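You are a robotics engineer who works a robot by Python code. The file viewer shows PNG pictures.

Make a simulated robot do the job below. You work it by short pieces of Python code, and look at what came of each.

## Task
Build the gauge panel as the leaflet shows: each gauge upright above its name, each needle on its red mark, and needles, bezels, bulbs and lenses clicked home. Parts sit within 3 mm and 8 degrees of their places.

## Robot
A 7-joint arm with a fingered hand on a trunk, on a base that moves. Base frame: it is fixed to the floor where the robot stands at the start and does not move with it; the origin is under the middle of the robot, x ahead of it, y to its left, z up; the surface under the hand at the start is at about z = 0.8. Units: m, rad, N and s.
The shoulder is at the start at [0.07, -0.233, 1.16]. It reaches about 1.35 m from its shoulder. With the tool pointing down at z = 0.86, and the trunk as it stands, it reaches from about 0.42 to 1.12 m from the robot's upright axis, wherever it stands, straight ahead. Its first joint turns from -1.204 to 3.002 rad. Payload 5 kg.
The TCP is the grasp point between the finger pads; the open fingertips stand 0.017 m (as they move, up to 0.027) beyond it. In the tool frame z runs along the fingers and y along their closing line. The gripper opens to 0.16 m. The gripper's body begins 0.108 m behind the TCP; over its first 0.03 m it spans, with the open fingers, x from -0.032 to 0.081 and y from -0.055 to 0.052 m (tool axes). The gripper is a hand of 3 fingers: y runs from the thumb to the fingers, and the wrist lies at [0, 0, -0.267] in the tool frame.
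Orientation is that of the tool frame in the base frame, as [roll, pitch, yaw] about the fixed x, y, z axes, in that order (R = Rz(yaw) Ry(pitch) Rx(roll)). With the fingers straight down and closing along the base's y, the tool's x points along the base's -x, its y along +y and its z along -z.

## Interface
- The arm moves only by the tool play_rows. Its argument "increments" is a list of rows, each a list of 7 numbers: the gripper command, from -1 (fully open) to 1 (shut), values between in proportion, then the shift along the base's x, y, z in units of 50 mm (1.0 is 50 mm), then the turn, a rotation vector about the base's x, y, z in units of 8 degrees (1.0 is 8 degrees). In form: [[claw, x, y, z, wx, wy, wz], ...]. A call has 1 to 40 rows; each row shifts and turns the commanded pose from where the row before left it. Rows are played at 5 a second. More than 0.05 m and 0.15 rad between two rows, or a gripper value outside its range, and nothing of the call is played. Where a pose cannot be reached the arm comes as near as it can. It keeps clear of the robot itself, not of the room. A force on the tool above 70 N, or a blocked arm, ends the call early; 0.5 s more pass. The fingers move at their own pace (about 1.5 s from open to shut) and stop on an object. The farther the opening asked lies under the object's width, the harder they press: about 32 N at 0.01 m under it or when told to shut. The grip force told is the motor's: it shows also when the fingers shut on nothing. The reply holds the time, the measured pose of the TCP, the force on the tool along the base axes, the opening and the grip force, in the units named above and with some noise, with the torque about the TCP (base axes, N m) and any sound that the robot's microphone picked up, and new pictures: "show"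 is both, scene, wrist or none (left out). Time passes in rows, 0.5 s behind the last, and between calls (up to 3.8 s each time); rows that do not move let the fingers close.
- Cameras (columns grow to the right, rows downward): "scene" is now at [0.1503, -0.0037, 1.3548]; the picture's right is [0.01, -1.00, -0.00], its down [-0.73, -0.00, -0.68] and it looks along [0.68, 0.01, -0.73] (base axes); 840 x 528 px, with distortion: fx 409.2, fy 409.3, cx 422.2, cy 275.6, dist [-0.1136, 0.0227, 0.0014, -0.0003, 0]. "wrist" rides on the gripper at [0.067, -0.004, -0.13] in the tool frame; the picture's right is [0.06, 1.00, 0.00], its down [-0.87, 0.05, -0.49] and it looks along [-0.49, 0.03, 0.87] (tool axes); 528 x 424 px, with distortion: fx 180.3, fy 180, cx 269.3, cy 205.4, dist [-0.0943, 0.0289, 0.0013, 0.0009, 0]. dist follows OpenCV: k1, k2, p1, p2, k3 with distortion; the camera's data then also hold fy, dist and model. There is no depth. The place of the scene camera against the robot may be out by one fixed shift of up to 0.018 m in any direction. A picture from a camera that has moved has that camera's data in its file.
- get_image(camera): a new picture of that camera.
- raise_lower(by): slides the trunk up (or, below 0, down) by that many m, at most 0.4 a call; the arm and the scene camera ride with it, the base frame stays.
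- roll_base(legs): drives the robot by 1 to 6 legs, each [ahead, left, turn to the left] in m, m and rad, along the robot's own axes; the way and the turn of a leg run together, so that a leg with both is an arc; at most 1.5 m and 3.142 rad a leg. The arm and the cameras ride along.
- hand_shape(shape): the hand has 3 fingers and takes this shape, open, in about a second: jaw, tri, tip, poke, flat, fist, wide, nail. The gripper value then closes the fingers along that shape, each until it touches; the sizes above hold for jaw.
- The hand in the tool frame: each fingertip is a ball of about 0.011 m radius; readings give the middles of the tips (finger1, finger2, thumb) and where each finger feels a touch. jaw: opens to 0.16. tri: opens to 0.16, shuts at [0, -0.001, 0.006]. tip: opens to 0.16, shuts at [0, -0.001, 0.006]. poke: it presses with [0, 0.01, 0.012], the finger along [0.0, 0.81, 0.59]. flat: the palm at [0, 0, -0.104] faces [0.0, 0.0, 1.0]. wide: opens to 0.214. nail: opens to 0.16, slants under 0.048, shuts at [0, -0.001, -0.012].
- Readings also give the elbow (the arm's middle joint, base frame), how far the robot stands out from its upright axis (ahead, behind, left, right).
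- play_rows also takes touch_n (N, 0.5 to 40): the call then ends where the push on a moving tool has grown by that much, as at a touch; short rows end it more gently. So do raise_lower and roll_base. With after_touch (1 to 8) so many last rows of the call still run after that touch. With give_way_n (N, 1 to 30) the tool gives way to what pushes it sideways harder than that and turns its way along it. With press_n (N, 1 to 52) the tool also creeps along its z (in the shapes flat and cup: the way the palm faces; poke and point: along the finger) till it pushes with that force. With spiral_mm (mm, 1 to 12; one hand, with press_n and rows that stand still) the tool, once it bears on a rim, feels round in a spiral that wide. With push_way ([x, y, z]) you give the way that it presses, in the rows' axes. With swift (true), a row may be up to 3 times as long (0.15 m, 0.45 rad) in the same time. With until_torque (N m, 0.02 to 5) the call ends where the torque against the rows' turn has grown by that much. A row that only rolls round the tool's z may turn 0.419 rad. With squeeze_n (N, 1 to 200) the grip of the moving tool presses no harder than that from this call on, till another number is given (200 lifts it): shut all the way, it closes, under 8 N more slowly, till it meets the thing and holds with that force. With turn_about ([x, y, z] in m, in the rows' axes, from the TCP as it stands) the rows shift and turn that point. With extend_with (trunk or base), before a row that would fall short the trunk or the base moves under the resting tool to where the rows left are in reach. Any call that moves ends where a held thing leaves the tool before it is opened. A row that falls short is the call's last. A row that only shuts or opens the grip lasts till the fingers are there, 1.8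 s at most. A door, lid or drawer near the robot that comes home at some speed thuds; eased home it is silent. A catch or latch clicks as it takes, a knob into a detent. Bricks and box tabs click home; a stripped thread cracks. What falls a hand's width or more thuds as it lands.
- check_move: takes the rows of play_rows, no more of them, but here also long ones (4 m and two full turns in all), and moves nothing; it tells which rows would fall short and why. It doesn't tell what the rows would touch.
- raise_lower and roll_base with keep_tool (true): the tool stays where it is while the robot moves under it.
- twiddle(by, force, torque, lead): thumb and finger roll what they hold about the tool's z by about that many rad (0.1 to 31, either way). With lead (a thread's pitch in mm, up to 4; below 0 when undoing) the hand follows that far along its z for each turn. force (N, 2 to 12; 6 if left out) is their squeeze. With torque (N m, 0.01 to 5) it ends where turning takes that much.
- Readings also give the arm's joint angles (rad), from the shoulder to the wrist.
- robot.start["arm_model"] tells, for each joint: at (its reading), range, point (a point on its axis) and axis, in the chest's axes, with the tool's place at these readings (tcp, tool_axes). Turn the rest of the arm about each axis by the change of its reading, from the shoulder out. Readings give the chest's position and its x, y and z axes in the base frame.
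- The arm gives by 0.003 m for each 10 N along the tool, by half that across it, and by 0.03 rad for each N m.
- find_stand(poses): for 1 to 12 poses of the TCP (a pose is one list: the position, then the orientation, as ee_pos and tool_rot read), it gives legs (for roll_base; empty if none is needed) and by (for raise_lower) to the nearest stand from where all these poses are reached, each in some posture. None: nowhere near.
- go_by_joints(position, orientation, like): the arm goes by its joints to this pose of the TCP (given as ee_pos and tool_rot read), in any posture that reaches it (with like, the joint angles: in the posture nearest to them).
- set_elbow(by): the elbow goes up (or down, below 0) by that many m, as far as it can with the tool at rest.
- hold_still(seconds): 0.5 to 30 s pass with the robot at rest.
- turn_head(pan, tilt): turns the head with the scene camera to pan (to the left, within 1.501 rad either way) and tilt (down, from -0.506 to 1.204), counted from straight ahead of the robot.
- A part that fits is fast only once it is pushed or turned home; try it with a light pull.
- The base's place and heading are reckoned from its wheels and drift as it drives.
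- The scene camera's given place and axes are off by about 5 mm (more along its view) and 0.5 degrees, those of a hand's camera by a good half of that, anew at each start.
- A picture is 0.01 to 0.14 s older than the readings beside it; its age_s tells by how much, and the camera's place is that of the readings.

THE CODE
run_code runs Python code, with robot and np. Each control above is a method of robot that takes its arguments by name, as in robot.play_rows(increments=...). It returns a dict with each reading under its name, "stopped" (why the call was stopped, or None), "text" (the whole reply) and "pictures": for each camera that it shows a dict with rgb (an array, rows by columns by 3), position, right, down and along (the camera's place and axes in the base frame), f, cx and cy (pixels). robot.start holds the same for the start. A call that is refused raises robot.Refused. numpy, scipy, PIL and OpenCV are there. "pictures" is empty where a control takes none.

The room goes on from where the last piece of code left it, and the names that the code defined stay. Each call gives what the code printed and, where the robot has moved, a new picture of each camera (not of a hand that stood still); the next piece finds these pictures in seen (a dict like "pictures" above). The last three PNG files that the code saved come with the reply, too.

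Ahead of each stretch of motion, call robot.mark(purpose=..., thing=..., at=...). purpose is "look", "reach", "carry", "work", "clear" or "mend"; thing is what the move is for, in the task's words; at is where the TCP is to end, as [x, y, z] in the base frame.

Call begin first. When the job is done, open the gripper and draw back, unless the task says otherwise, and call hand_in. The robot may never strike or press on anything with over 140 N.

Request:
begin()

```text
The code runs in /workdir/runs/start0.
time: 0.0
ee_pos: [0.6857, -0.1107, 1.1349]
tool_rot: [3.141, -0.003, 3.141]
wrist_force: [-0.3, 0.5, -0.4]
moment: [0.0, -0.02, -0.05]
finger_gap: 0.1596
finger_force: 0.0
shape: jaw
fingertips: [[0.0139, 0.0895, 0.0072], [-0.014, 0.09, 0.0078], [-0.0004, -0.0919, 0.0058]]
joint angles: [2.321, 0.513, -1.894, 1.864, -1.461, 0.632, 1.278]
elbow: [0.4478, -0.4776, 1.4972]
trunk travel left (down, up): [-0.55, 0.39]
robot x, y, heading: [0.0019, -0.0008, -0.002]
stands out: [0.747, 0.28, 0.28, 0.571]
chest position: [0.0052, -0.0047, 1.1599]
chest axes: [[1.0, 0.0, -0.0042], [0.0, 1.0, 0.0032], [0.0042, -0.0032, 1.0]]
head pan, tilt: [0.007, 0.815]
at 0 s; pictures: scene, wrist
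```

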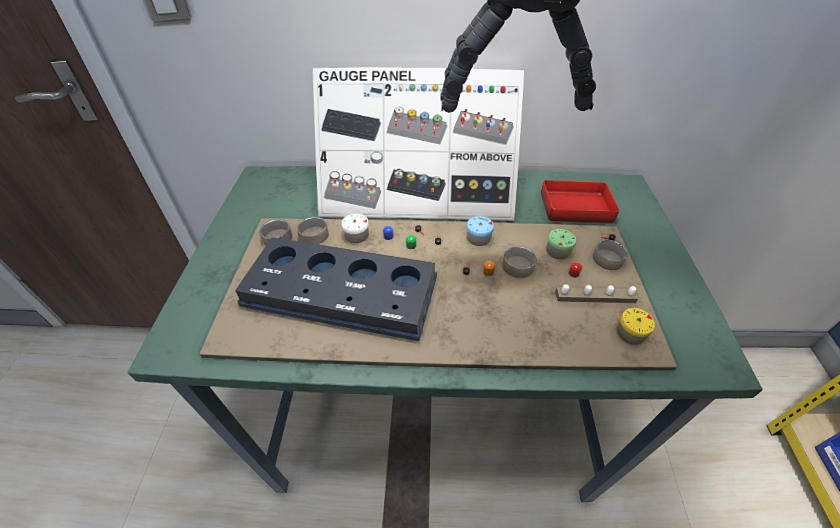

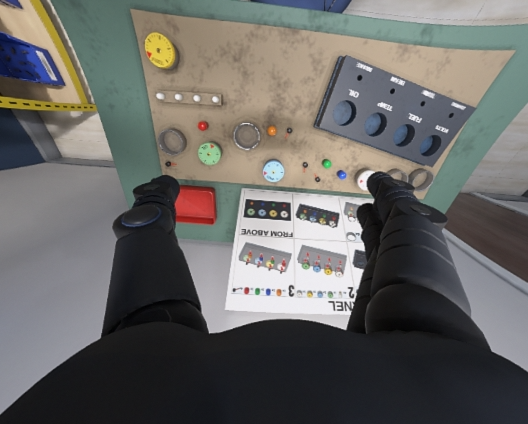

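```python
import numpy as np, cv2
from PIL import Image
print(robot.start.keys())
for k,v in robot.start.items():
    if k not in ('pictures','text'): print(k, v)
for c,p in robot.start['pictures'].items():
    print(c,{k:v for k,v in p.items() if k!='rgb'})
def crop(img,x0,y0,x1,y1,s,name):
    im=Image.fromarray(img[y0:y1,x0:x1]).resize((int((x1-x0)*s),int((y1-y0)*s)),Image.LANCZOS); im.save(name)
S0=robot.start['pictures']['scene']; W0=robot.start['pictures']['wrist']
crop(S0['rgb'],305,60,535,225,6,'a.png')
crop(S0['rgb'],225,200,455,350,6,'b.png')
crop(S0['rgb'],445,200,675,350,6,'c.png')
```

```text
dict_keys(['stopped', 'text', 'time', 'ee_pos', 'tool_rot', 'wrist_force', 'moment', 'finger_gap', 'finger_force', 'shape', 'fingertips', 'joint angles', 'elbow', 'trunk travel left (down, up)', 'robot x, y, heading', 'stands out', 'chest position', 'chest axes', 'head pan, tilt', 'pictures', 'arm_model'])
stopped None
time 0.0
ee_pos [0.6857, -0.1107, 1.1349]
tool_rot [3.141, -0.003, 3.141]
wrist_force [-0.3, 0.5, -0.4]
moment [0.0, -0.02, -0.05]
finger_gap 0.1596
finger_force 0.0
shape jaw
fingertips [[0.0139, 0.0895, 0.0072], [-0.014, 0.09, 0.0078], [-0.0004, -0.0919, 0.0058]]
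joint angles [2.321, 0.513, -1.894, 1.864, -1.461, 0.632, 1.278]
elbow [0.4478, -0.4776, 1.4972]
trunk travel left (down, up) [-0.55, 0.39]
robot x, y, heading [0.0019, -0.0008, -0.002]
stands out [0.747, 0.28, 0.28, 0.571]
chest position [0.0052, -0.0047, 1.1599]
chest axes [[1.0, 0.0, -0.0042], [0.0, 1.0, 0.0032], [0.0042, -0.0032, 1.0]]
head pan, tilt [0.007, 0.815]
arm_model {'at': [2.32094, 0.51348, -1.89316, 1.86366, -1.46102, 0.63146, 1.2781], 'range': [[-1.15192, 2.96706], [-0.40143, 2.56563], [-2.56563, 2.56563], [0.03491, 2.51327], [-1.46608, 1.46608], [-2.00713, 2.00713], [-3.00197, 3.00197]], 'point': [[0.0652, -0.1416, 0.0013], [0.0652, -0.2295, 0.0016], [0.1721, -0.3119, 0.1023], [0.4427, -0.4731, 0.3406], [0.6198, -0.0862, 0.3246], [0.6737, -0.1027, 0.249], [0.6741, -0.103, 0.194]], 'axis': [[0.0, -1.0, 0.0032], [0.6847, -0.0023, -0.7288], [0.6348, -0.4893, 0.598], [-0.536, 0.2785, 0.7969], [0.7685, -0.2298, 0.5972], [0.2886, 0.9574, -0.003], [0.0074, -0.0053, -1.0]], 'slides': [False, False, False, False, False, False, False], 'tcp': [0.6756, -0.1041, -0.0177], 'tool_axes': [[-1.0, 0.0, -0.0074], [0.0001, 1.0, -0.0053], [0.0074, -0.0053, -1.0]]}
scene {'position': array([ 0.1503, -0.0037,  1.3548]), 'right': array([ 0.0069, -1.    , -0.0032]), 'down': array([-0.731 , -0.0028, -0.6823]), 'along': array([ 0.6823,  0.0071, -0.731 ]), 'f': 409.2, 'cx': 422.2, 'cy': 275.6, 'fy': 409.3, 'dist': array([-0.1136,  0.0227,  0.0014, -0.0003,  0.    ]), 'model': 'radial', 'age_s': 0.095}
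wrist {'position': array([ 0.6187, -0.1165,  1.2632]), 'right': array([-6.290e-02,  9.981e-01,  1.000e-04]), 'down': array([0.8698, 0.0548, 0.4904]), 'along': array([ 0.4893,  0.031 , -0.8715]), 'f': 180.3, 'cx': 269.3, 'cy': 205.4, 'fy': 180.0, 'dist': array([-0.0943,  0.0289,  0.0013,  0.0009,  0.    ]), 'model': 'radial', 'age_s': 0.101}
at 0 s; pictures: a.png, b.png, c.png
```

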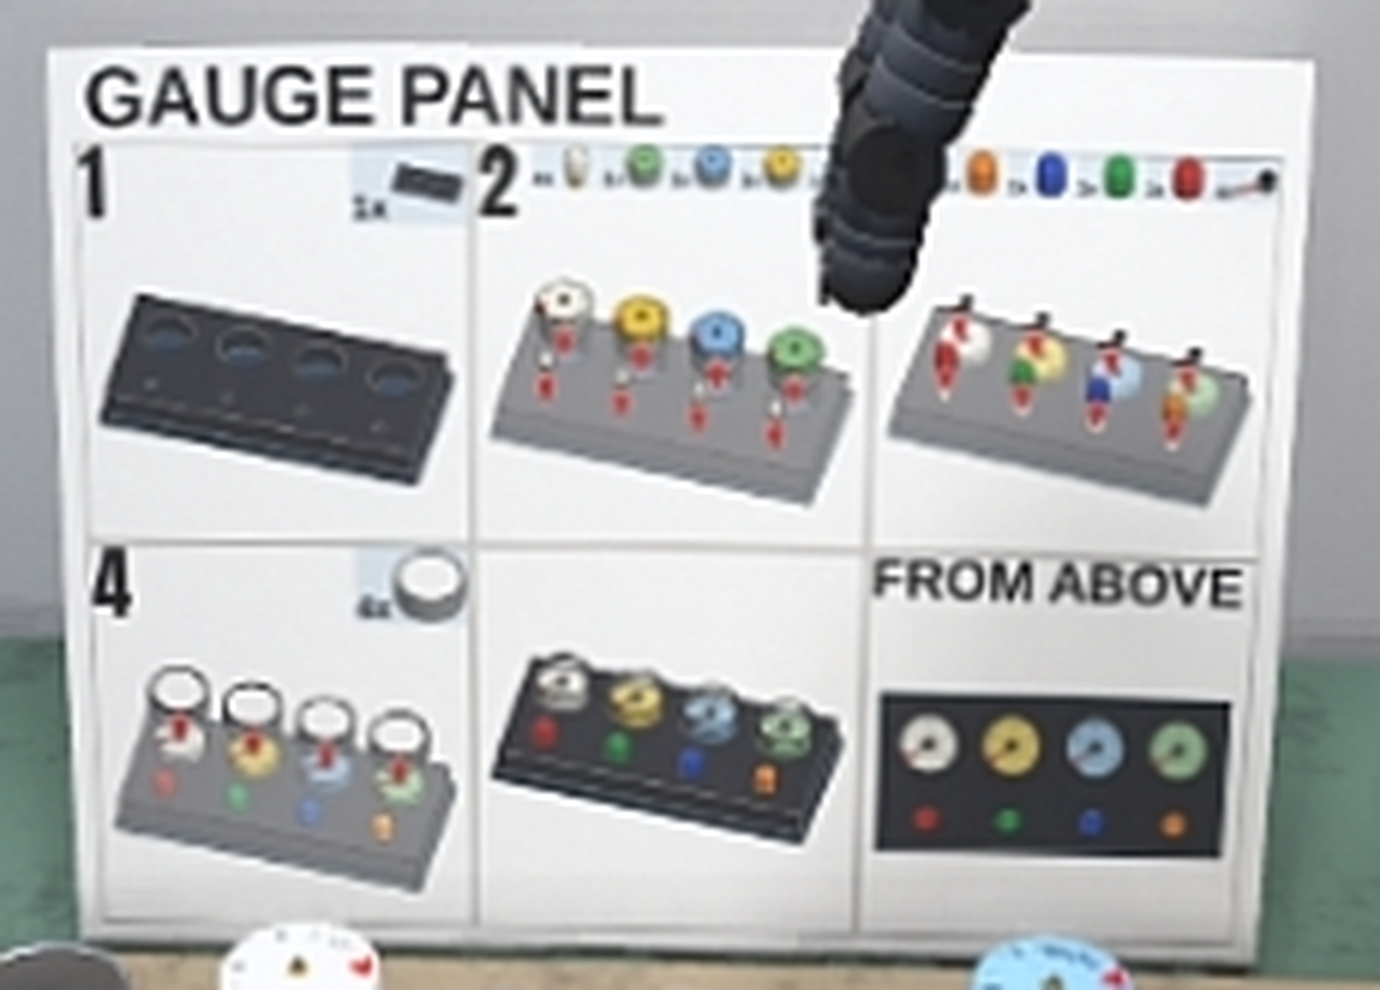

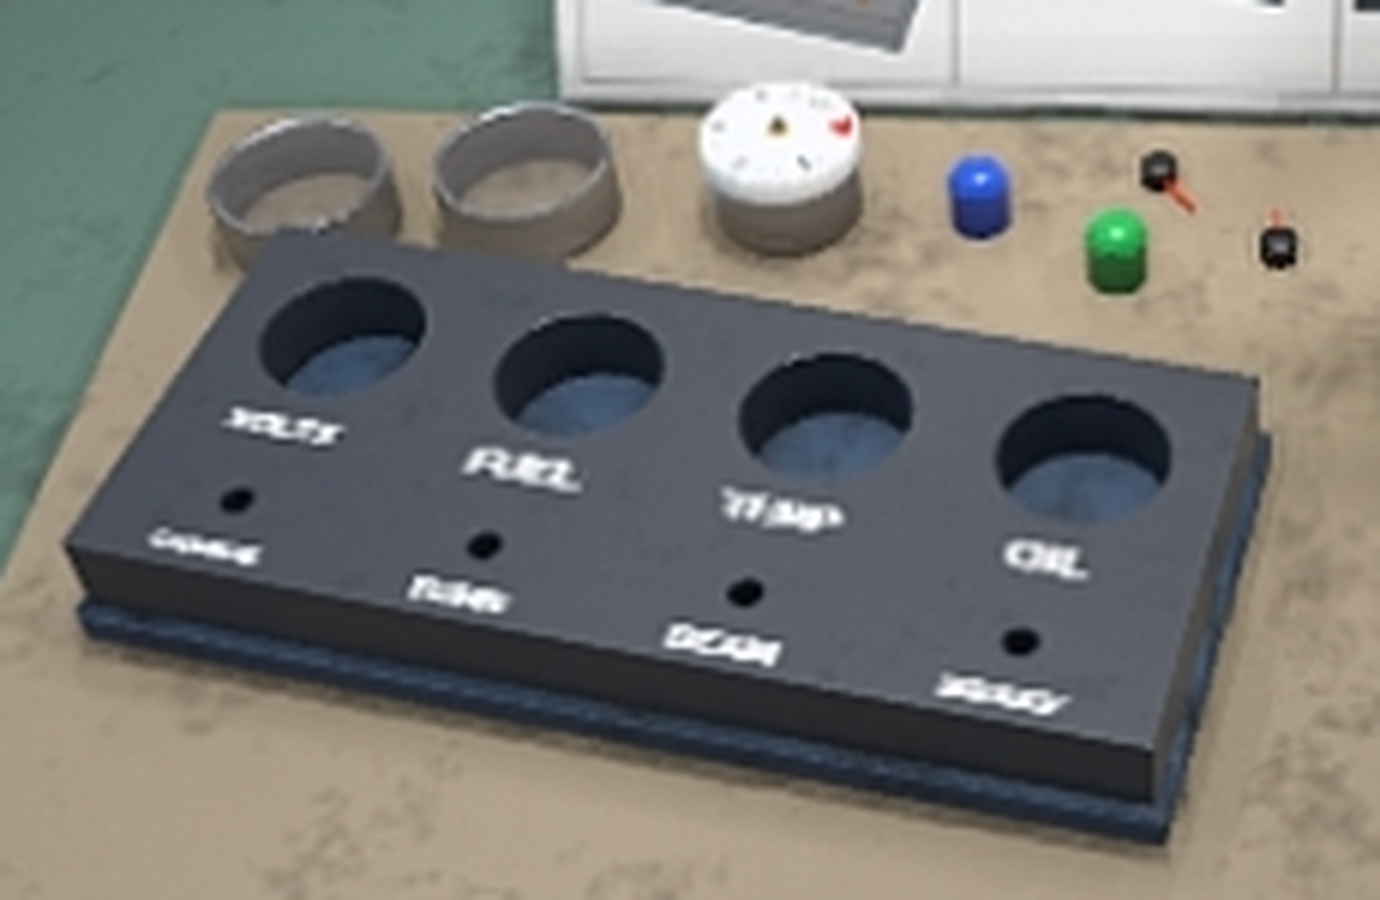

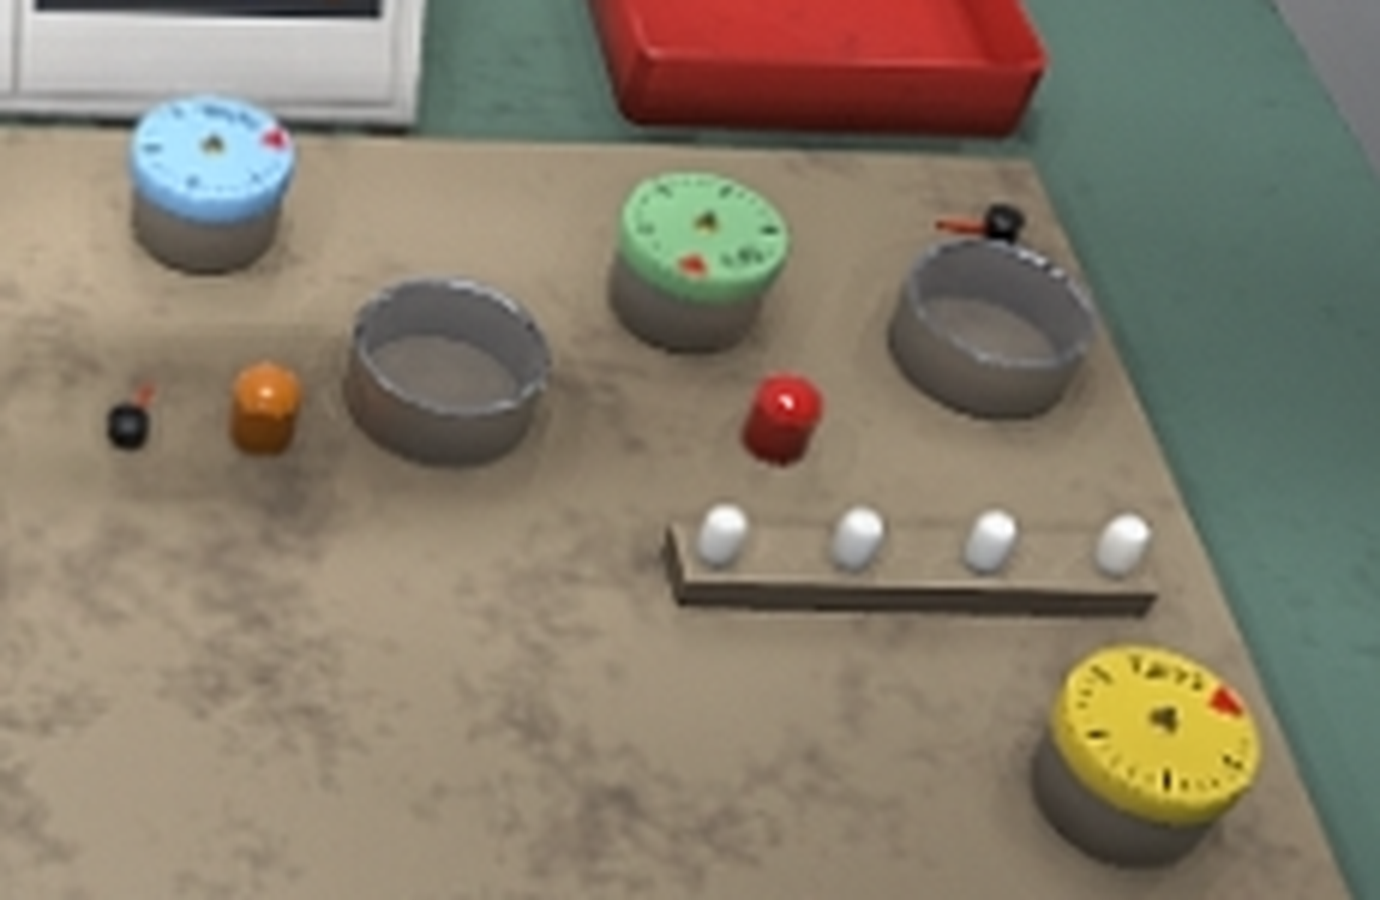

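```python
import time
from scipy.spatial.transform import Rotation as Rot
def grab(cam,n=1):
    ps=[]
    for i in range(n):
        r=robot.get_image(camera=cam); ps.append(r['pictures'][cam])
    p=dict(ps[-1]); p['all']=[q['rgb'] for q in ps]
    p['avg']=np.mean([q['rgb'].astype(np.float32) for q in ps],0)
    p['rgb']=np.clip(p['avg']+.5,0,255).astype(np.uint8)
    p['poss']=np.array([q['position'] for q in ps])
    p['reading']={k:v for k,v in r.items() if k!='pictures'}
    return p
t=time.time()
S1=grab('scene',8); W1=grab('wrist',8)
print(time.time()-t, S1['reading'])
print(S1['poss'], W1['poss'])
print(np.std(np.array(S1['all']).astype(float),0).mean(), np.std(np.array(W1['all']).astype(float),0).mean())
crop(S1['rgb'],440,145,525,220,14,'a.png')
crop(W1['rgb'],220,180,370,320,8,'b.png')
crop(W1['rgb'],120,0,520,210,3.5,'c.png')
```

```text
9.061846256256104 {'stopped': None, 'text': 'taken', 'taken': ''}
[[ 0.1503 -0.0037  1.3548]
 [ 0.1503 -0.0037  1.3548]
 [ 0.1503 -0.0037  1.3548]
 [ 0.1503 -0.0037  1.3548]
 [ 0.1503 -0.0037  1.3548]
 [ 0.1503 -0.0037  1.3548]
 [ 0.1503 -0.0037  1.3548]
 [ 0.1503 -0.0037  1.3548]] [[ 0.6187 -0.1165  1.2632]
 [ 0.6187 -0.1165  1.2632]
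 [ 0.6187 -0.1165  1.2632]
 [ 0.6187 -0.1165  1.2632]
 [ 0.6187 -0.1165  1.2632]
 [ 0.6187 -0.1165  1.2632]
 [ 0.6187 -0.1165  1.2632]
 [ 0.6187 -0.1165  1.2632]]
0.690251255525806 3.9649477623871143
at 0 s; pictures: a.png, b.png, c.png
```

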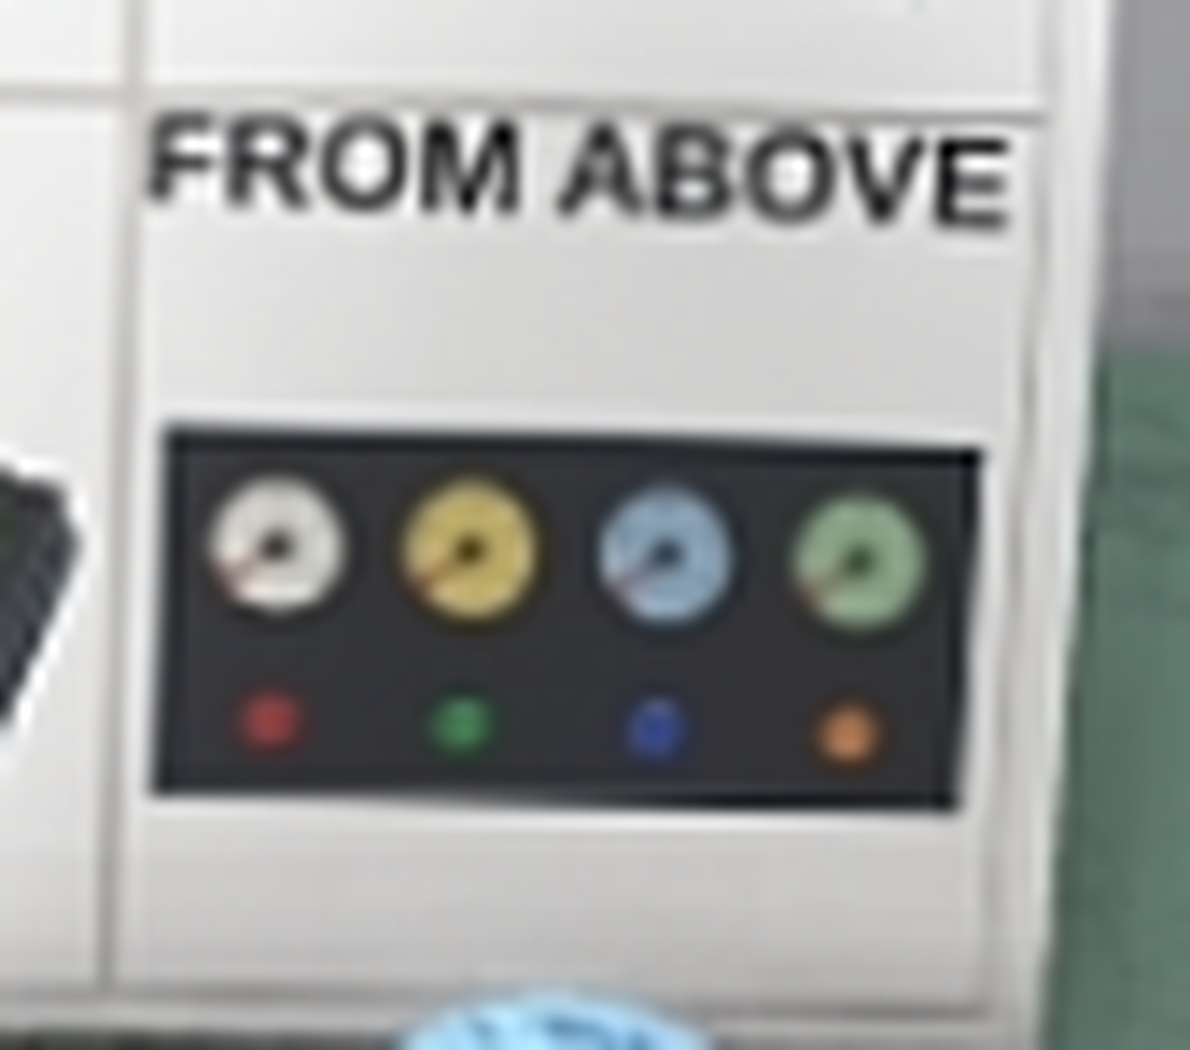

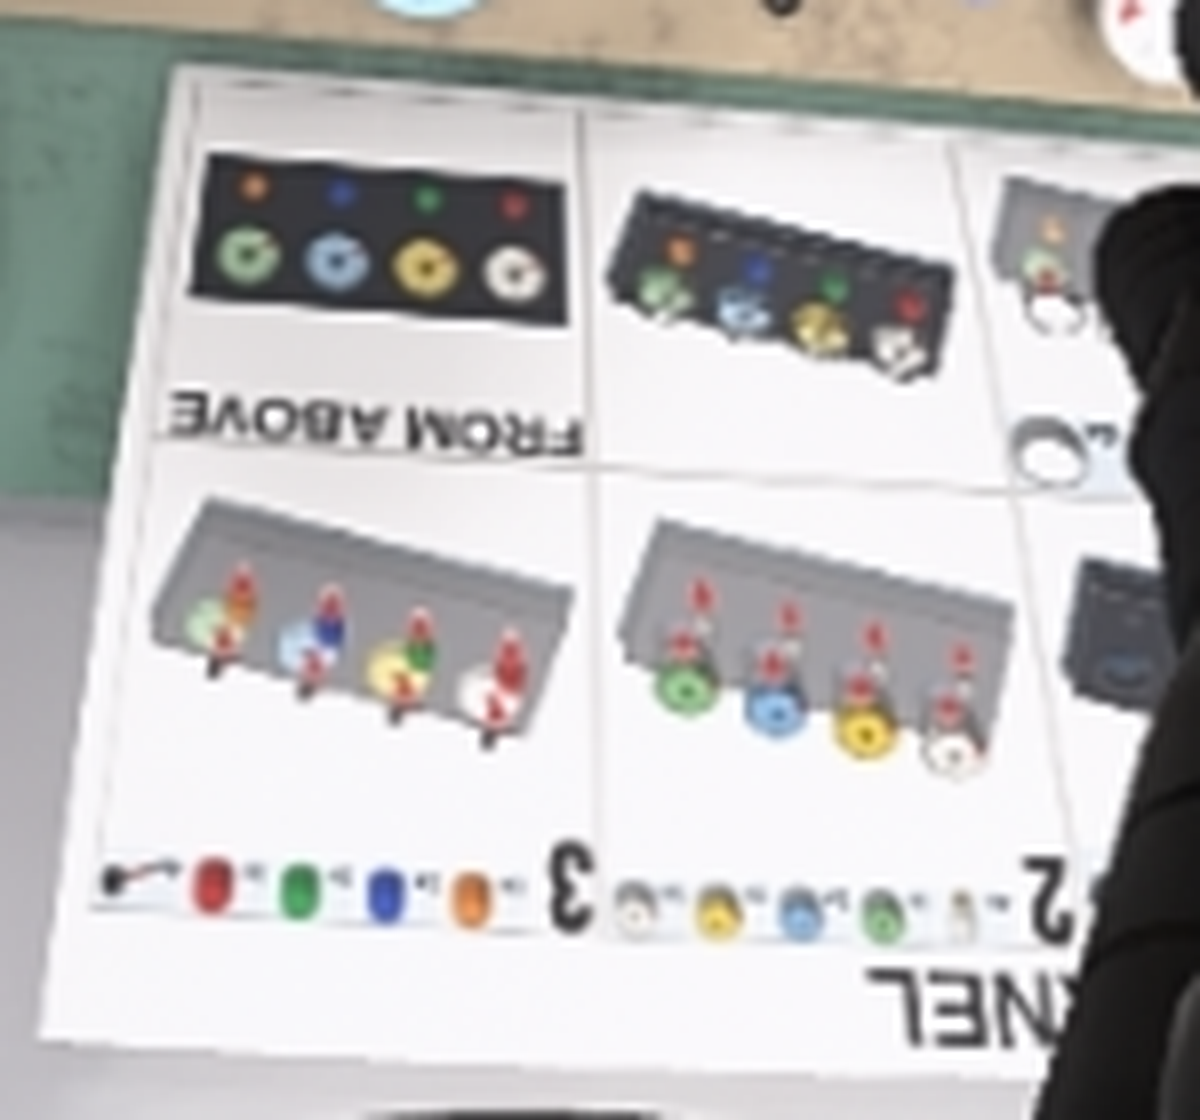

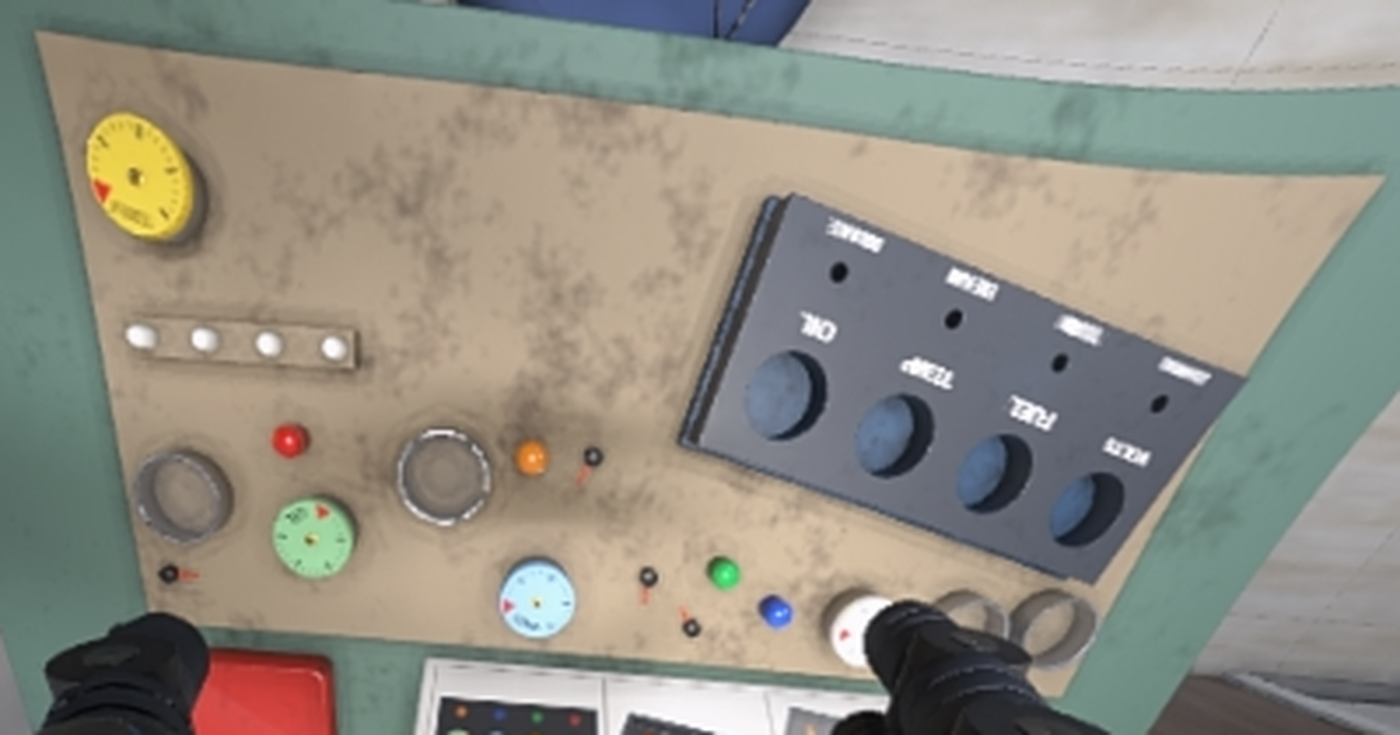

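```python
def camR(p): 
    R=np.array([p['right'],p['down'],p['along']]).T
    u,_,vt=np.linalg.svd(R); return u@vt
def Kof(p): return np.array([[p['f'],0,p['cx']],[0,p['fy'],p['cy']],[0,0,1.]])
def proj(p,X):
    X=np.atleast_2d(np.array(X,float)); c=(X-p['position'])@camR(p)
    x=c[:,0]/c[:,2]; y=c[:,1]/c[:,2]; k1,k2,p1,p2,k3=p['dist']; r2=x*x+y*y
    d=1+k1*r2+k2*r2*r2+k3*r2**3
    xd=x*d+2*p1*x*y+p2*(r2+2*x*x); yd=y*d+p1*(r2+2*y*y)+2*p2*x*y
    return np.stack([p['f']*xd+p['cx'],p['fy']*yd+p['cy']],1)
def ray(p,uv):
    uv=np.atleast_2d(np.array(uv,float))
    xd=(uv[:,0]-p['cx'])/p['f']; yd=(uv[:,1]-p['cy'])/p['fy']; x=xd.copy(); y=yd.copy()
    k1,k2,p1,p2,k3=p['dist']
    for i in range(40):
        r2=x*x+y*y; d=1+k1*r2+k2*r2*r2+k3*r2**3
        x=(xd-2*p1*x*y-p2*(r2+2*x*x))/d; y=(yd-p1*(r2+2*y*y)-2*p2*x*y)/d
    v=np.stack([x,y,np.ones_like(x)],1)@camR(p).T
    return v/np.linalg.norm(v,axis=1)[:,None]
def onz(p,uv,z):
    v=ray(p,uv); t=(z-p['position'][2])/v[:,2]; return (p['position']+v*t[:,None]).squeeze()
def tri(obs):
    A=np.zeros((3,3)); b=np.zeros(3)
    for p,uv in obs:
        v=ray(p,uv)[0]; M=np.eye(3)-np.outer(v,v); A+=M; b+=M@p['position']
    X=np.linalg.solve(A,b)
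    return X,[ (proj(p,X)[0]-uv).round(2) for p,uv in obs]
np.set_printoptions(precision=4,suppress=True,linewidth=160)
def fb(x,y): return np.array([225+x/6-.5,200+y/6-.5])
def fc(x,y): return np.array([445+x/6-.5,200+y/6-.5])
def fw(x,y): return np.array([120+x/3.5-.5,y/3.5-.5])
pts={'h1':(fb(237,499),fw(1159,403)),'h2':(fb(484,545),fw(1060,362)),'h3':(fb(745,593),fw(954,319)),'h4':(fb(1020,641),fw(839,272)),
'G1':(fb(343,339),fw(1087,509)),'G2':(fb(580,376),fw(994,473)),'G3':(fb(826,417),fw(894,435)),'G4':(fb(1084,460),fw(786,395)),
'pBR':(fb(1153,750),fw(793,193)),'pBL':(fb(66,543),fw(1247,379)),'pTR':(fb(1258,379),fw(699,443)),'pTL':(fb(278,228),fw(1094,583)),
'yel':(fc(1163,719),fw(136,177)),'grn':(fc(706,222),fw(312,540)),'blu':(fc(212,145),fw(537,603)),
'yelM':(fc(1225,702),fw(102,190)),'grnM':(fc(693,265),fw(323,513)),'bluM':(fc(275,139),fw(509,606)),'whM':(fb(842,126),fw(845,635)),
'matTR':(fc(1030,160),fw(153,622)),'matBR':(np.array([675.5,366.5]),fw(36,31)),'matBL':(np.array([201,354.5]),fw(1386,176)),'matTL':(fb(218,111),fw(1062,696)),
'b1':(fc(724,526),fw(334,348)),'b2':(fc(861,528),fw(268,343)),'b3':(fc(994,531),fw(203,339)),'b4':(fc(1127,535),fw(139,335)),
'Lr':(fc(787,405),fw(289,440)),'Lo':(fc(268,393),fw(532,458)),'Lg':(fb(1116,238),fw(724,574)),'Lb':(fb(979,183),fw(776,612)),
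'n1':(fb(1160,170),fw(691,627)),'n2':(fb(1278,246),fw(648,577)),'n3':(fc(128,426),fw(592,456)),'n4':(fc(1003,222),fw(169,573)),
'z3':(fc(451,345),fw(444,477)),'z4':(fc(998,303),fw(178,496)),'z1':(fb(300,175),fw(1059,629))}
P0={}
for k,(a,b) in pts.items():
    X,e=tri([(S1,a),(W1,b)]); P0[k]=X; print(k,X,e)
```

```text
h1 [0.5985 0.2663 0.8584] [array([-0.95, -0.81]), array([-1.05, -0.4 ])]
h2 [0.5824 0.1935 0.8586] [array([-1.44, -1.08]), array([-1.42, -0.58])]
h3 [0.567 0.121 0.858] [array([-2.05, -1.29]), array([-1.84, -0.79])]
h4 [0.551  0.0478 0.858 ] [array([-2.55, -1.25]), array([-2.14, -0.92])]
G1 [0.6622 0.2518 0.8587] [array([-1.05, -0.95]), array([-1.07, -0.54])]
G2 [0.6464 0.1782 0.8593] [array([-1.34, -1.06]), array([-1.26, -0.64])]
G3 [0.6309 0.1058 0.8586] [array([-1.71, -1.12]), array([-1.5 , -0.73])]
G4 [0.6152 0.0332 0.8579] [array([-2.27, -1.15]), array([-1.89, -0.87])]
pBR [0.5177 0.0136 0.8562] [array([-3.2 , -1.32]), array([-2.61, -1.11])]
pBL [0.5831 0.3115 0.8574] [array([-1.  , -0.89]), array([-1.26, -0.37])]
pTR [ 0.6459 -0.0146  0.8592] [array([-2.69, -1.17]), array([-2.19, -0.99])]
pTL [0.7103 0.2835 0.8587] [array([-0.45, -0.45]), array([-0.47, -0.26])]
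yel [ 0.529  -0.3363  0.8482] [array([-3.22,  0.57]), array([-3.03, -0.94])]
grn [ 0.7222 -0.2553  0.8505] [array([-2.98,  0.14]), array([-2.42, -0.43])]
blu [ 0.7551 -0.1036  0.8545] [array([-2.3 , -0.68]), array([-1.81, -0.7 ])]
yelM [ 0.5352 -0.3567  0.8471] [array([-3.06,  0.63]), array([-2.96, -0.87])]
grnM [ 0.7046 -0.2474  0.8484] [array([-3.12,  0.1 ]), array([-2.52, -0.49])]
bluM [ 0.7582 -0.1231  0.8546] [array([-2.75, -0.71]), array([-2.16, -0.79])]
whM [0.7619 0.1147 0.857 ] [array([-1.28, -1.01]), array([-1.11, -0.69])]
matTR [ 0.8037 -0.4029  0.8082] [array([-2.46,  0.63]), array([-2.03,  0.01])]
matBR [ 0.4649 -0.3924  0.8102] [array([-2.62,  0.5 ]), array([-2.86, -1.36])]
matBL [0.4867 0.3562 0.8126] [array([-1.95, -1.55]), array([-3.01, -0.17])]
matTL [0.8146 0.3435 0.8207] [array([-0.16, -0.18]), array([-0.16, -0.11])]
b1 [ 0.6075 -0.2372  0.8371] [array([-3.33,  0.06]), array([-2.67, -0.7 ])]
b2 [ 0.6062 -0.2771  0.8372] [array([-3.24,  0.28]), array([-2.67, -0.62])]
b3 [ 0.6053 -0.317   0.8366] [array([-3.02,  0.45]), array([-2.57, -0.52])]
b4 [ 0.6042 -0.3571  0.8357] [array([-2.99,  0.62]), array([-2.64, -0.47])]
Lr [ 0.6624 -0.2717  0.8298] [array([-3.01,  0.21]), array([-2.42, -0.48])]
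Lo [ 0.6649 -0.1135  0.8335] [array([-2.8 , -0.64]), array([-2.16, -0.78])]
Lg [0.7316 0.0269 0.8355] [array([-1.43, -0.79]), array([-1.14, -0.59])]
Lb [0.7562 0.071  0.8369] [array([-0.92, -0.61]), array([-0.76, -0.43])]
n1 [0.7754 0.0137 0.8265] [array([-1.37, -0.75]), array([-1.08, -0.57])]
n2 [ 0.7407 -0.024   0.8241] [array([-1.8, -0.8]), array([-1.39, -0.65])]
n3 [ 0.6624 -0.0732  0.8218] [array([-2.29, -0.69]), array([-1.74, -0.69])]
n4 [ 0.7601 -0.3759  0.8176] [array([-2.42,  0.55]), array([-2.01, -0.08])]
z3 [ 0.6793 -0.1696  0.8392] [array([-3.02, -0.37]), array([-2.35, -0.71])]
z4 [ 0.7001 -0.3485  0.8367] [array([-2.6 ,  0.53]), array([-2.22, -0.2 ])]
z1 [0.7504 0.2897 0.8446] [array([0.13, 0.13]), array([0.13, 0.08])]
at 0 s; pictures: none, as the robot has not moved
```

```python
from scipy.optimize import least_squares
def adj(p,dp,dr):
    q=dict(p); R=Rot.from_rotvec(dr).as_matrix()@camR(p)
    q['position']=p['position']+dp; q['right'],q['down'],q['along']=R.T; return q
names=list(pts)
grp={'panel':['h1','h2','h3','h4','G1','G2','G3','G4','pBR','pBL','pTR','pTL'],'mat':['matTR','matBR','matBL','matTL'],'face':['yelM','grnM','bluM','whM'],'bulb':['b1','b2','b3','b4'],'lens':['Lr','Lo','Lg','Lb'],'n':['n1','n2','n3','n4'],'z':['z1','z3','z4'],'sp':['yel','grn','blu']}
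def res(x):
    s=adj(S1,x[0:3],x[3:6]); w=adj(W1,x[6:9],x[9:12]); X=x[12:].reshape(-1,3)
    r=[x[0:3]/.010,x[3:6]/.008,x[6:9]/.003,x[9:12]/.005]
    r.append(((proj(s,X)-np.array([pts[k][0] for k in names]))/.4).ravel())
    r.append(((proj(w,X)-np.array([pts[k][1] for k in names]))/.4).ravel())
    for g in grp.values():
        z=np.array([X[names.index(k),2] for k in g]); r.append((z-z.mean())/.0003)
    return np.concatenate(r)
o=least_squares(res,np.r_[np.zeros(12),np.array([P0[k] for k in names]).ravel()],loss='soft_l1')
print(o.x[:12],o.cost)
P1=dict(zip(names,o.x[12:].reshape(-1,3)))
for k in names: print(k,P1[k])
S1c=adj(S1,o.x[0:3],o.x[3:6]); W1c=adj(W1,o.x[6:9],o.x[9:12])
def rect(p,z,c,half,res_=0.0005,img=None,interp=cv2.INTER_CUBIC):
    # top view: up = +x, left = +y
    hx,hy=(half,half) if np.isscalar(half) else half
    nx=int(round(2*hx/res_))+1; ny=int(round(2*hy/res_))+1
    xs=c[0]+hx-np.arange(nx)*res_; ys=c[1]+hy-np.arange(ny)*res_
    X=np.stack(np.meshgrid(xs,ys,indexing='ij')+[np.full((nx,ny),z)],-1).reshape(-1,3) if isinstance(np.meshgrid(xs,ys),list) else np.stack(list(np.meshgrid(xs,ys,indexing='ij'))+[np.full((nx,ny),z)],-1).reshape(-1,3)
    uv=proj(p,X).reshape(nx,ny,2).astype(np.float32)
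    cc=(X-p['position'])@camR(p); bad=((cc[:,2]<=0.01)|(np.hypot(cc[:,0],cc[:,1])>2.3*cc[:,2])).reshape(nx,ny); uv[bad]=-10
    return cv2.remap(p['rgb'] if img is None else img,uv[...,0],uv[...,1],interp)
def save(im,name): Image.fromarray(np.clip(im,0,255).astype(np.uint8)).save(name)
save(np.vstack([rect(S1c,P1['h1'][2],(.64,-.02),(.19,.40),.0006),rect(W1c,P1['h1'][2],(.64,-.02),(.19,.40),.0006)]),'a.png')
for k,a,b in [('BR',(515,220),(241.5,188)),('TR',(523.5,70),(225,309.5))]:
    print(k,tri([(S1c,np.array(a)),(W1c,np.array(b))]))
print('BL',onz(S1c,(318,216),P1['matTL'][2]-.004))
```

```text
[ 0.0024  0.0149  0.0001 -0.0066  0.0058 -0.0013 -0.0002 -0.0008 -0.     -0.0001 -0.0074  0.0016] 15.438914091970474
h1 [0.6012 0.2781 0.8483]
h2 [0.585  0.2041 0.8483]
h3 [0.5693 0.13   0.8483]
h4 [0.5534 0.0554 0.8483]
G1 [0.6662 0.2636 0.8482]
G2 [0.6506 0.189  0.8483]
G3 [0.6348 0.115  0.8482]
G4 [0.6189 0.0407 0.8482]
pBR [0.5195 0.0201 0.8482]
pBL [0.585  0.3231 0.8482]
pTR [ 0.6509 -0.0081  0.8483]
pTL [0.7154 0.2961 0.8482]
yel [ 0.5326 -0.3341  0.8433]
grn [ 0.7281 -0.2531  0.8433]
blu [ 0.7632 -0.099   0.8433]
yelM [ 0.5389 -0.3546  0.8425]
grnM [ 0.7095 -0.2446  0.8425]
bluM [ 0.7671 -0.1193  0.8425]
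whM [0.7713 0.1256 0.8425]
matTR [ 0.8083 -0.4005  0.8048]
matBR [ 0.4682 -0.3912  0.8049]
matBL [0.4867 0.366  0.8049]
matTL [0.8252 0.3601 0.8049]
b1 [ 0.6114 -0.2342  0.8312]
b2 [ 0.6104 -0.2748  0.8313]
b3 [ 0.6094 -0.3148  0.8313]
b4 [ 0.6082 -0.355   0.8313]
Lr [ 0.6675 -0.2696  0.8229]
Lo [ 0.6706 -0.1093  0.8229]
Lg [0.7392 0.0349 0.8229]
Lb [0.7652 0.0806 0.8229]
n1 [0.786  0.0217 0.8111]
n2 [ 0.7489 -0.0175  0.8111]
n3 [ 0.6679 -0.068   0.8111]
n4 [ 0.7665 -0.3751  0.8111]
z3 [ 0.6844 -0.1661  0.8312]
z4 [ 0.7052 -0.3467  0.8313]
z1 [0.7587 0.3045 0.8313]
BR (array([ 0.8331, -0.1844,  0.796 ]), [array([-0.83, -0.15]), array([-0.61, -0.19])])
TR (array([ 0.9929, -0.1871,  1.0552]), [array([-0.57, -0.24]), array([-0.53, -0.27])])
BL [0.8363 0.2373 0.8009]
at 0 s; pictures: a.png
```

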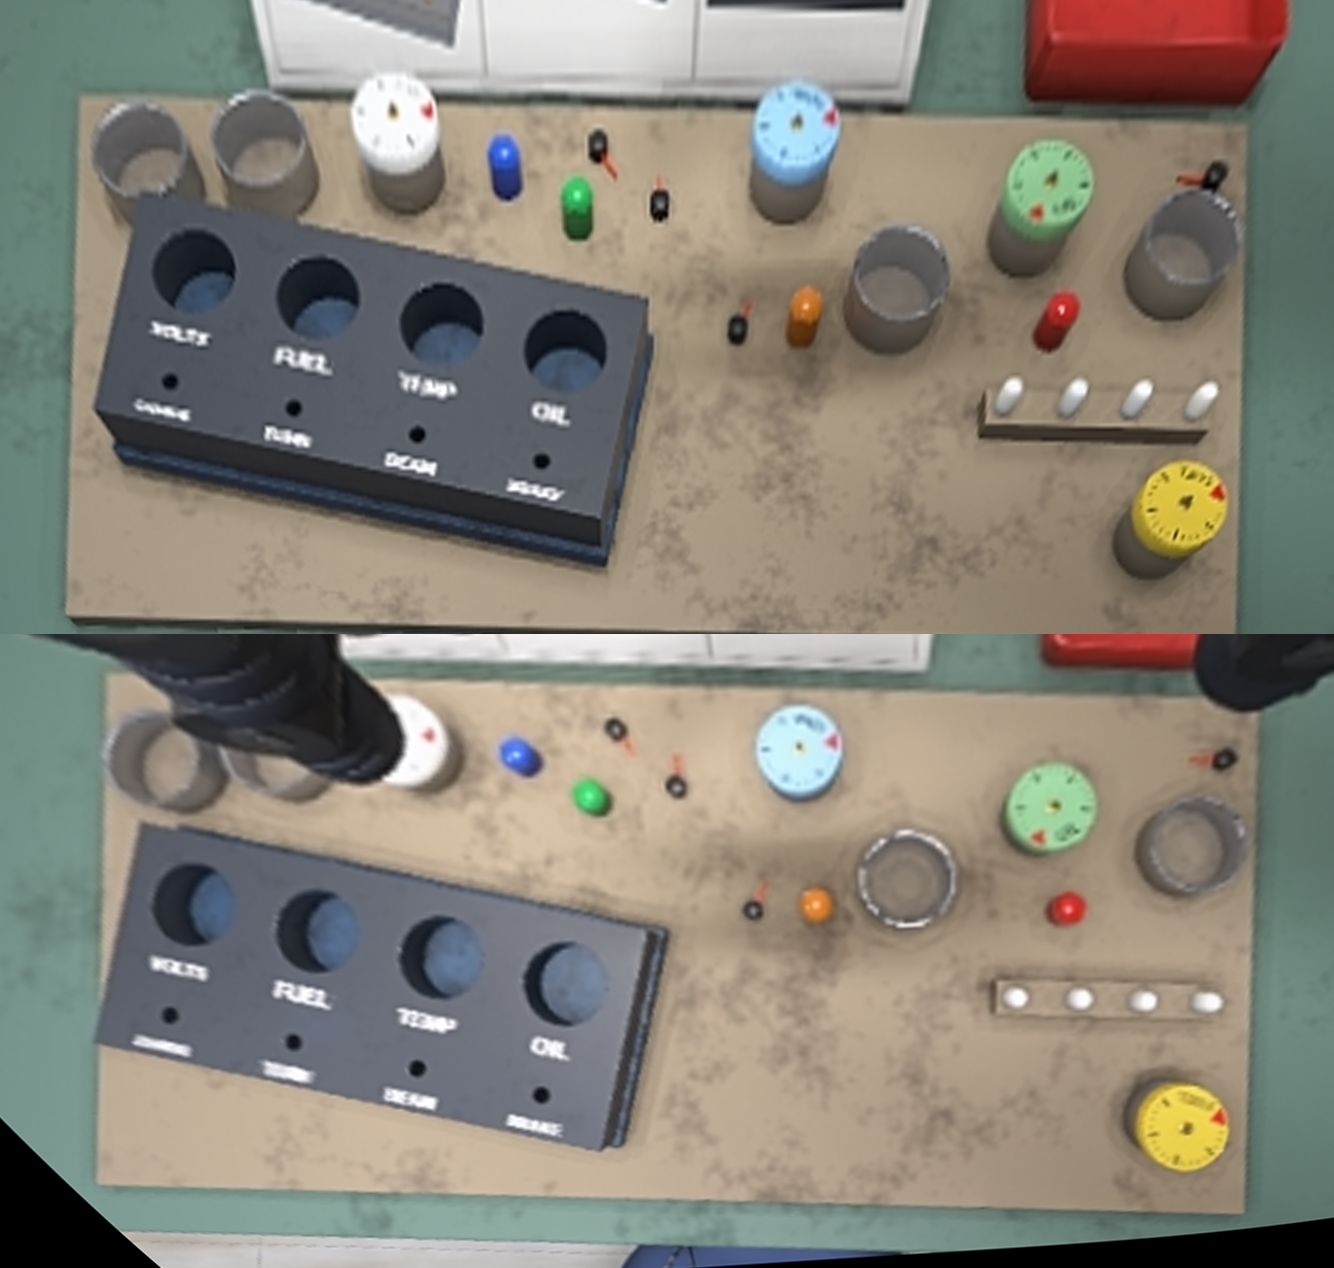

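```python
def circ(c,r,n=72):
    a=np.linspace(0,2*np.pi,n,endpoint=False); return np.c_[c[0]+r*np.cos(a),c[1]+r*np.sin(a),np.full(n,c[2])]
def view(p,X,half,s,curves=(),dots=(),gamma=1.0,uv=None):
    u=proj(p,X)[0] if uv is None else np.array(uv,float)
    n=int(2*half*s); M=np.array([[s,0,n/2-s*u[0]],[0,s,n/2-s*u[1]]],float)
    im=cv2.warpAffine(p['avg'] if 'avg' in p else p['rgb'].astype(np.float32),M,(n,n),flags=cv2.INTER_CUBIC)
    im=(255*(np.clip(im,0,255)/255)**gamma).astype(np.uint8).copy()
    cols=[(255,0,255),(0,255,255),(255,60,0),(0,255,0),(255,255,0)]
    for i,cv in enumerate(curves):
        q=proj(p,cv)@M[:,:2].T+M[:,2]
        for a in q: cv2.circle(im,(int(round(a[0]*4)),int(round(a[1]*4))),4,cols[i%5],-1,cv2.LINE_AA,2)
    for i,d in enumerate(dots):
        a=(proj(p,d)@M[:,:2].T+M[:,2])[0]; cv2.drawMarker(im,(int(round(a[0])),int(round(a[1]))),cols[i%5],cv2.MARKER_CROSS,12,1)
    return im
def at(k,z): return np.r_[P1[k][:2],z]
zm=.805
ims=[]
for k in ['yel','grn','blu']:
    ims.append(view(S1c,at(k,.825),24,9,[circ(at(k,.8425),.026),circ(at(k,.8335),.026),circ(at(k,zm),.0235)]))
ims2=[view(S1c,at('z3',.82),24,9,[circ(at('z3',.8312),.029),circ(at('z3',zm),.029)]),
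view(S1c,at('G4',.84),24,9,[circ(at('G4',.8482),.0245),circ(at('G4',.818),.0245)],gamma=.6),
view(S1c,at('Lo',.815),12,18,[circ(at('Lo',.8229),.0095,36),circ(at('Lo',zm),.0095,36)])]
ims3=[view(S1c,at('b1',.82),12,18,[circ(at('b1',.8312),.0065,36),circ(at('b1',.82),.0065,36)]),
view(S1c,at('n3',.812),12,18,[circ(at('n3',.816),.006,36),circ(at('n3',zm),.006,36)],gamma=.7),
view(S1c,at('n4',.812),12,18,[circ(at('n4',.816),.006,36),circ(at('n4',zm),.006,36)],gamma=.7)]
save(np.vstack([np.hstack(ims),np.hstack(ims2),np.hstack(ims3)]),'a.png')
```

```text
at 0 s; pictures: a.png
```

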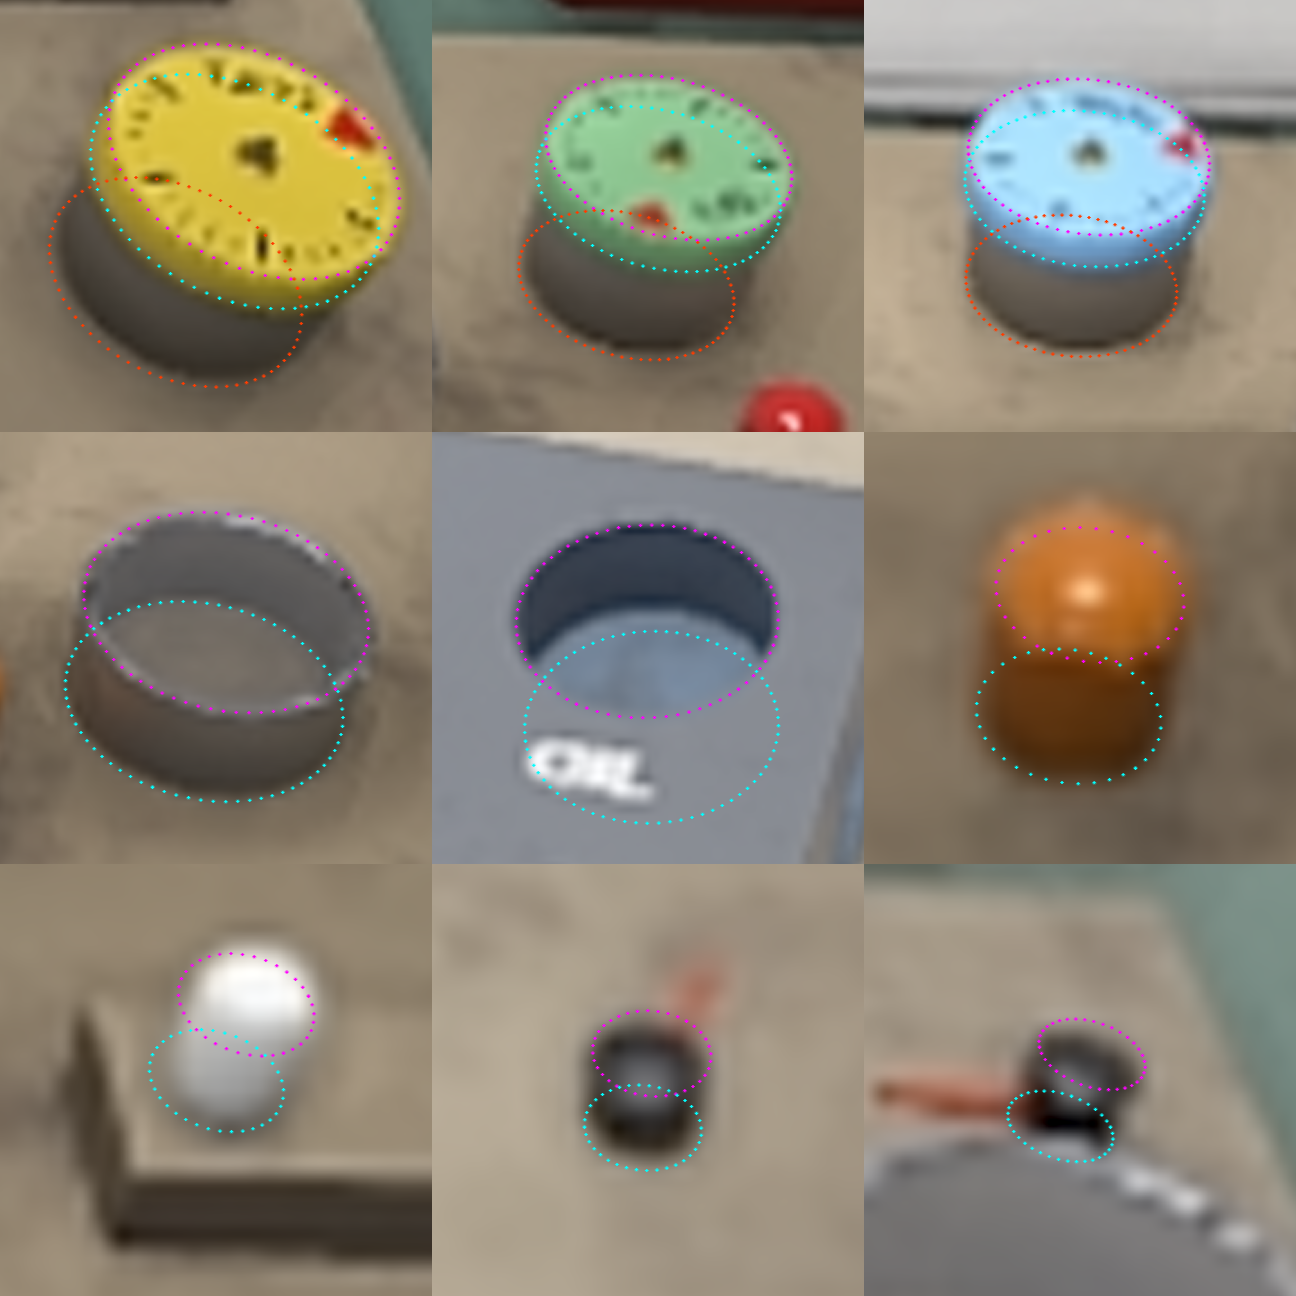

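```python
R0=np.diag([-1.,1,-1])
def Rz(d): return Rot.from_euler('z',d,degrees=True).as_matrix()
def Rt(psi): return Rz(psi)@R0
def Rof(r): return Rot.from_euler('xyz',r['tool_rot']).as_matrix()
def G(o): return float(np.clip(1-2*o/.16,-1,1))
def rowsof(ps,Rs,gs):
    rows=[]
    for i in range(1,len(ps)):
        w=Rot.from_matrix(Rs[i]@Rs[i-1].T).as_rotvec()
        rows.append([float(gs[i])]+list(map(float,(ps[i]-ps[i-1])/.05))+list(map(float,w/np.radians(8))))
    return rows
def chk(seq):
    p=np.array(last['ee_pos']); psi=cur_psi; rows=[]
    for q,a in seq:
        n=int(max(1,np.ceil(abs(a-psi)/60)))
        for i in range(n): rows.append([0]+list((np.array(q)-p)/n/.05)+[0,0,(a-psi)/n/8])
        p=np.array(q); psi=a
    return robot.check_move(increments=[[float(v) for v in r] for r in rows])['text']
last=robot.start; cur_psi=0
print(chk([((.763,-.099,.92),-60),((.763,-.099,.845),-60),((.763,-.099,.92),-60),((.635,.115,.92),124),((.635,.115,.86),124),((.635,.115,.92),124),((.533,-.334,.92),124),((.533,-.334,.845),124),((.533,-.334,.92),124),((.65,.189,.92),-56),((.65,.189,.86),-56),((.77,.146,.92),-70),((.77,.146,.845),-70),((.666,.264,.92),125),((.666,.264,.86),125)]))
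print(chk([((.763,-.099,.92),0),((.763,-.099,.845),0),((.763,-.099,.92),0),((.635,.115,.92),184),((.635,.115,.86),184),((.635,.115,.92),124),((.533,-.334,.92),124),((.533,-.334,.845),124)]))
```

```text
every row is in reach
fingertips at the last pose, as now bent (base frame): [[0.599, 0.2, 0.854], [0.582, 0.225, 0.854], [0.74, 0.317, 0.856]]
every row is in reach
fingertips at the last pose, as now bent (base frame): [[0.465, -0.396, 0.839], [0.448, -0.371, 0.839], [0.607, -0.282, 0.841]]
at 0 s; pictures: scene, wrist
```

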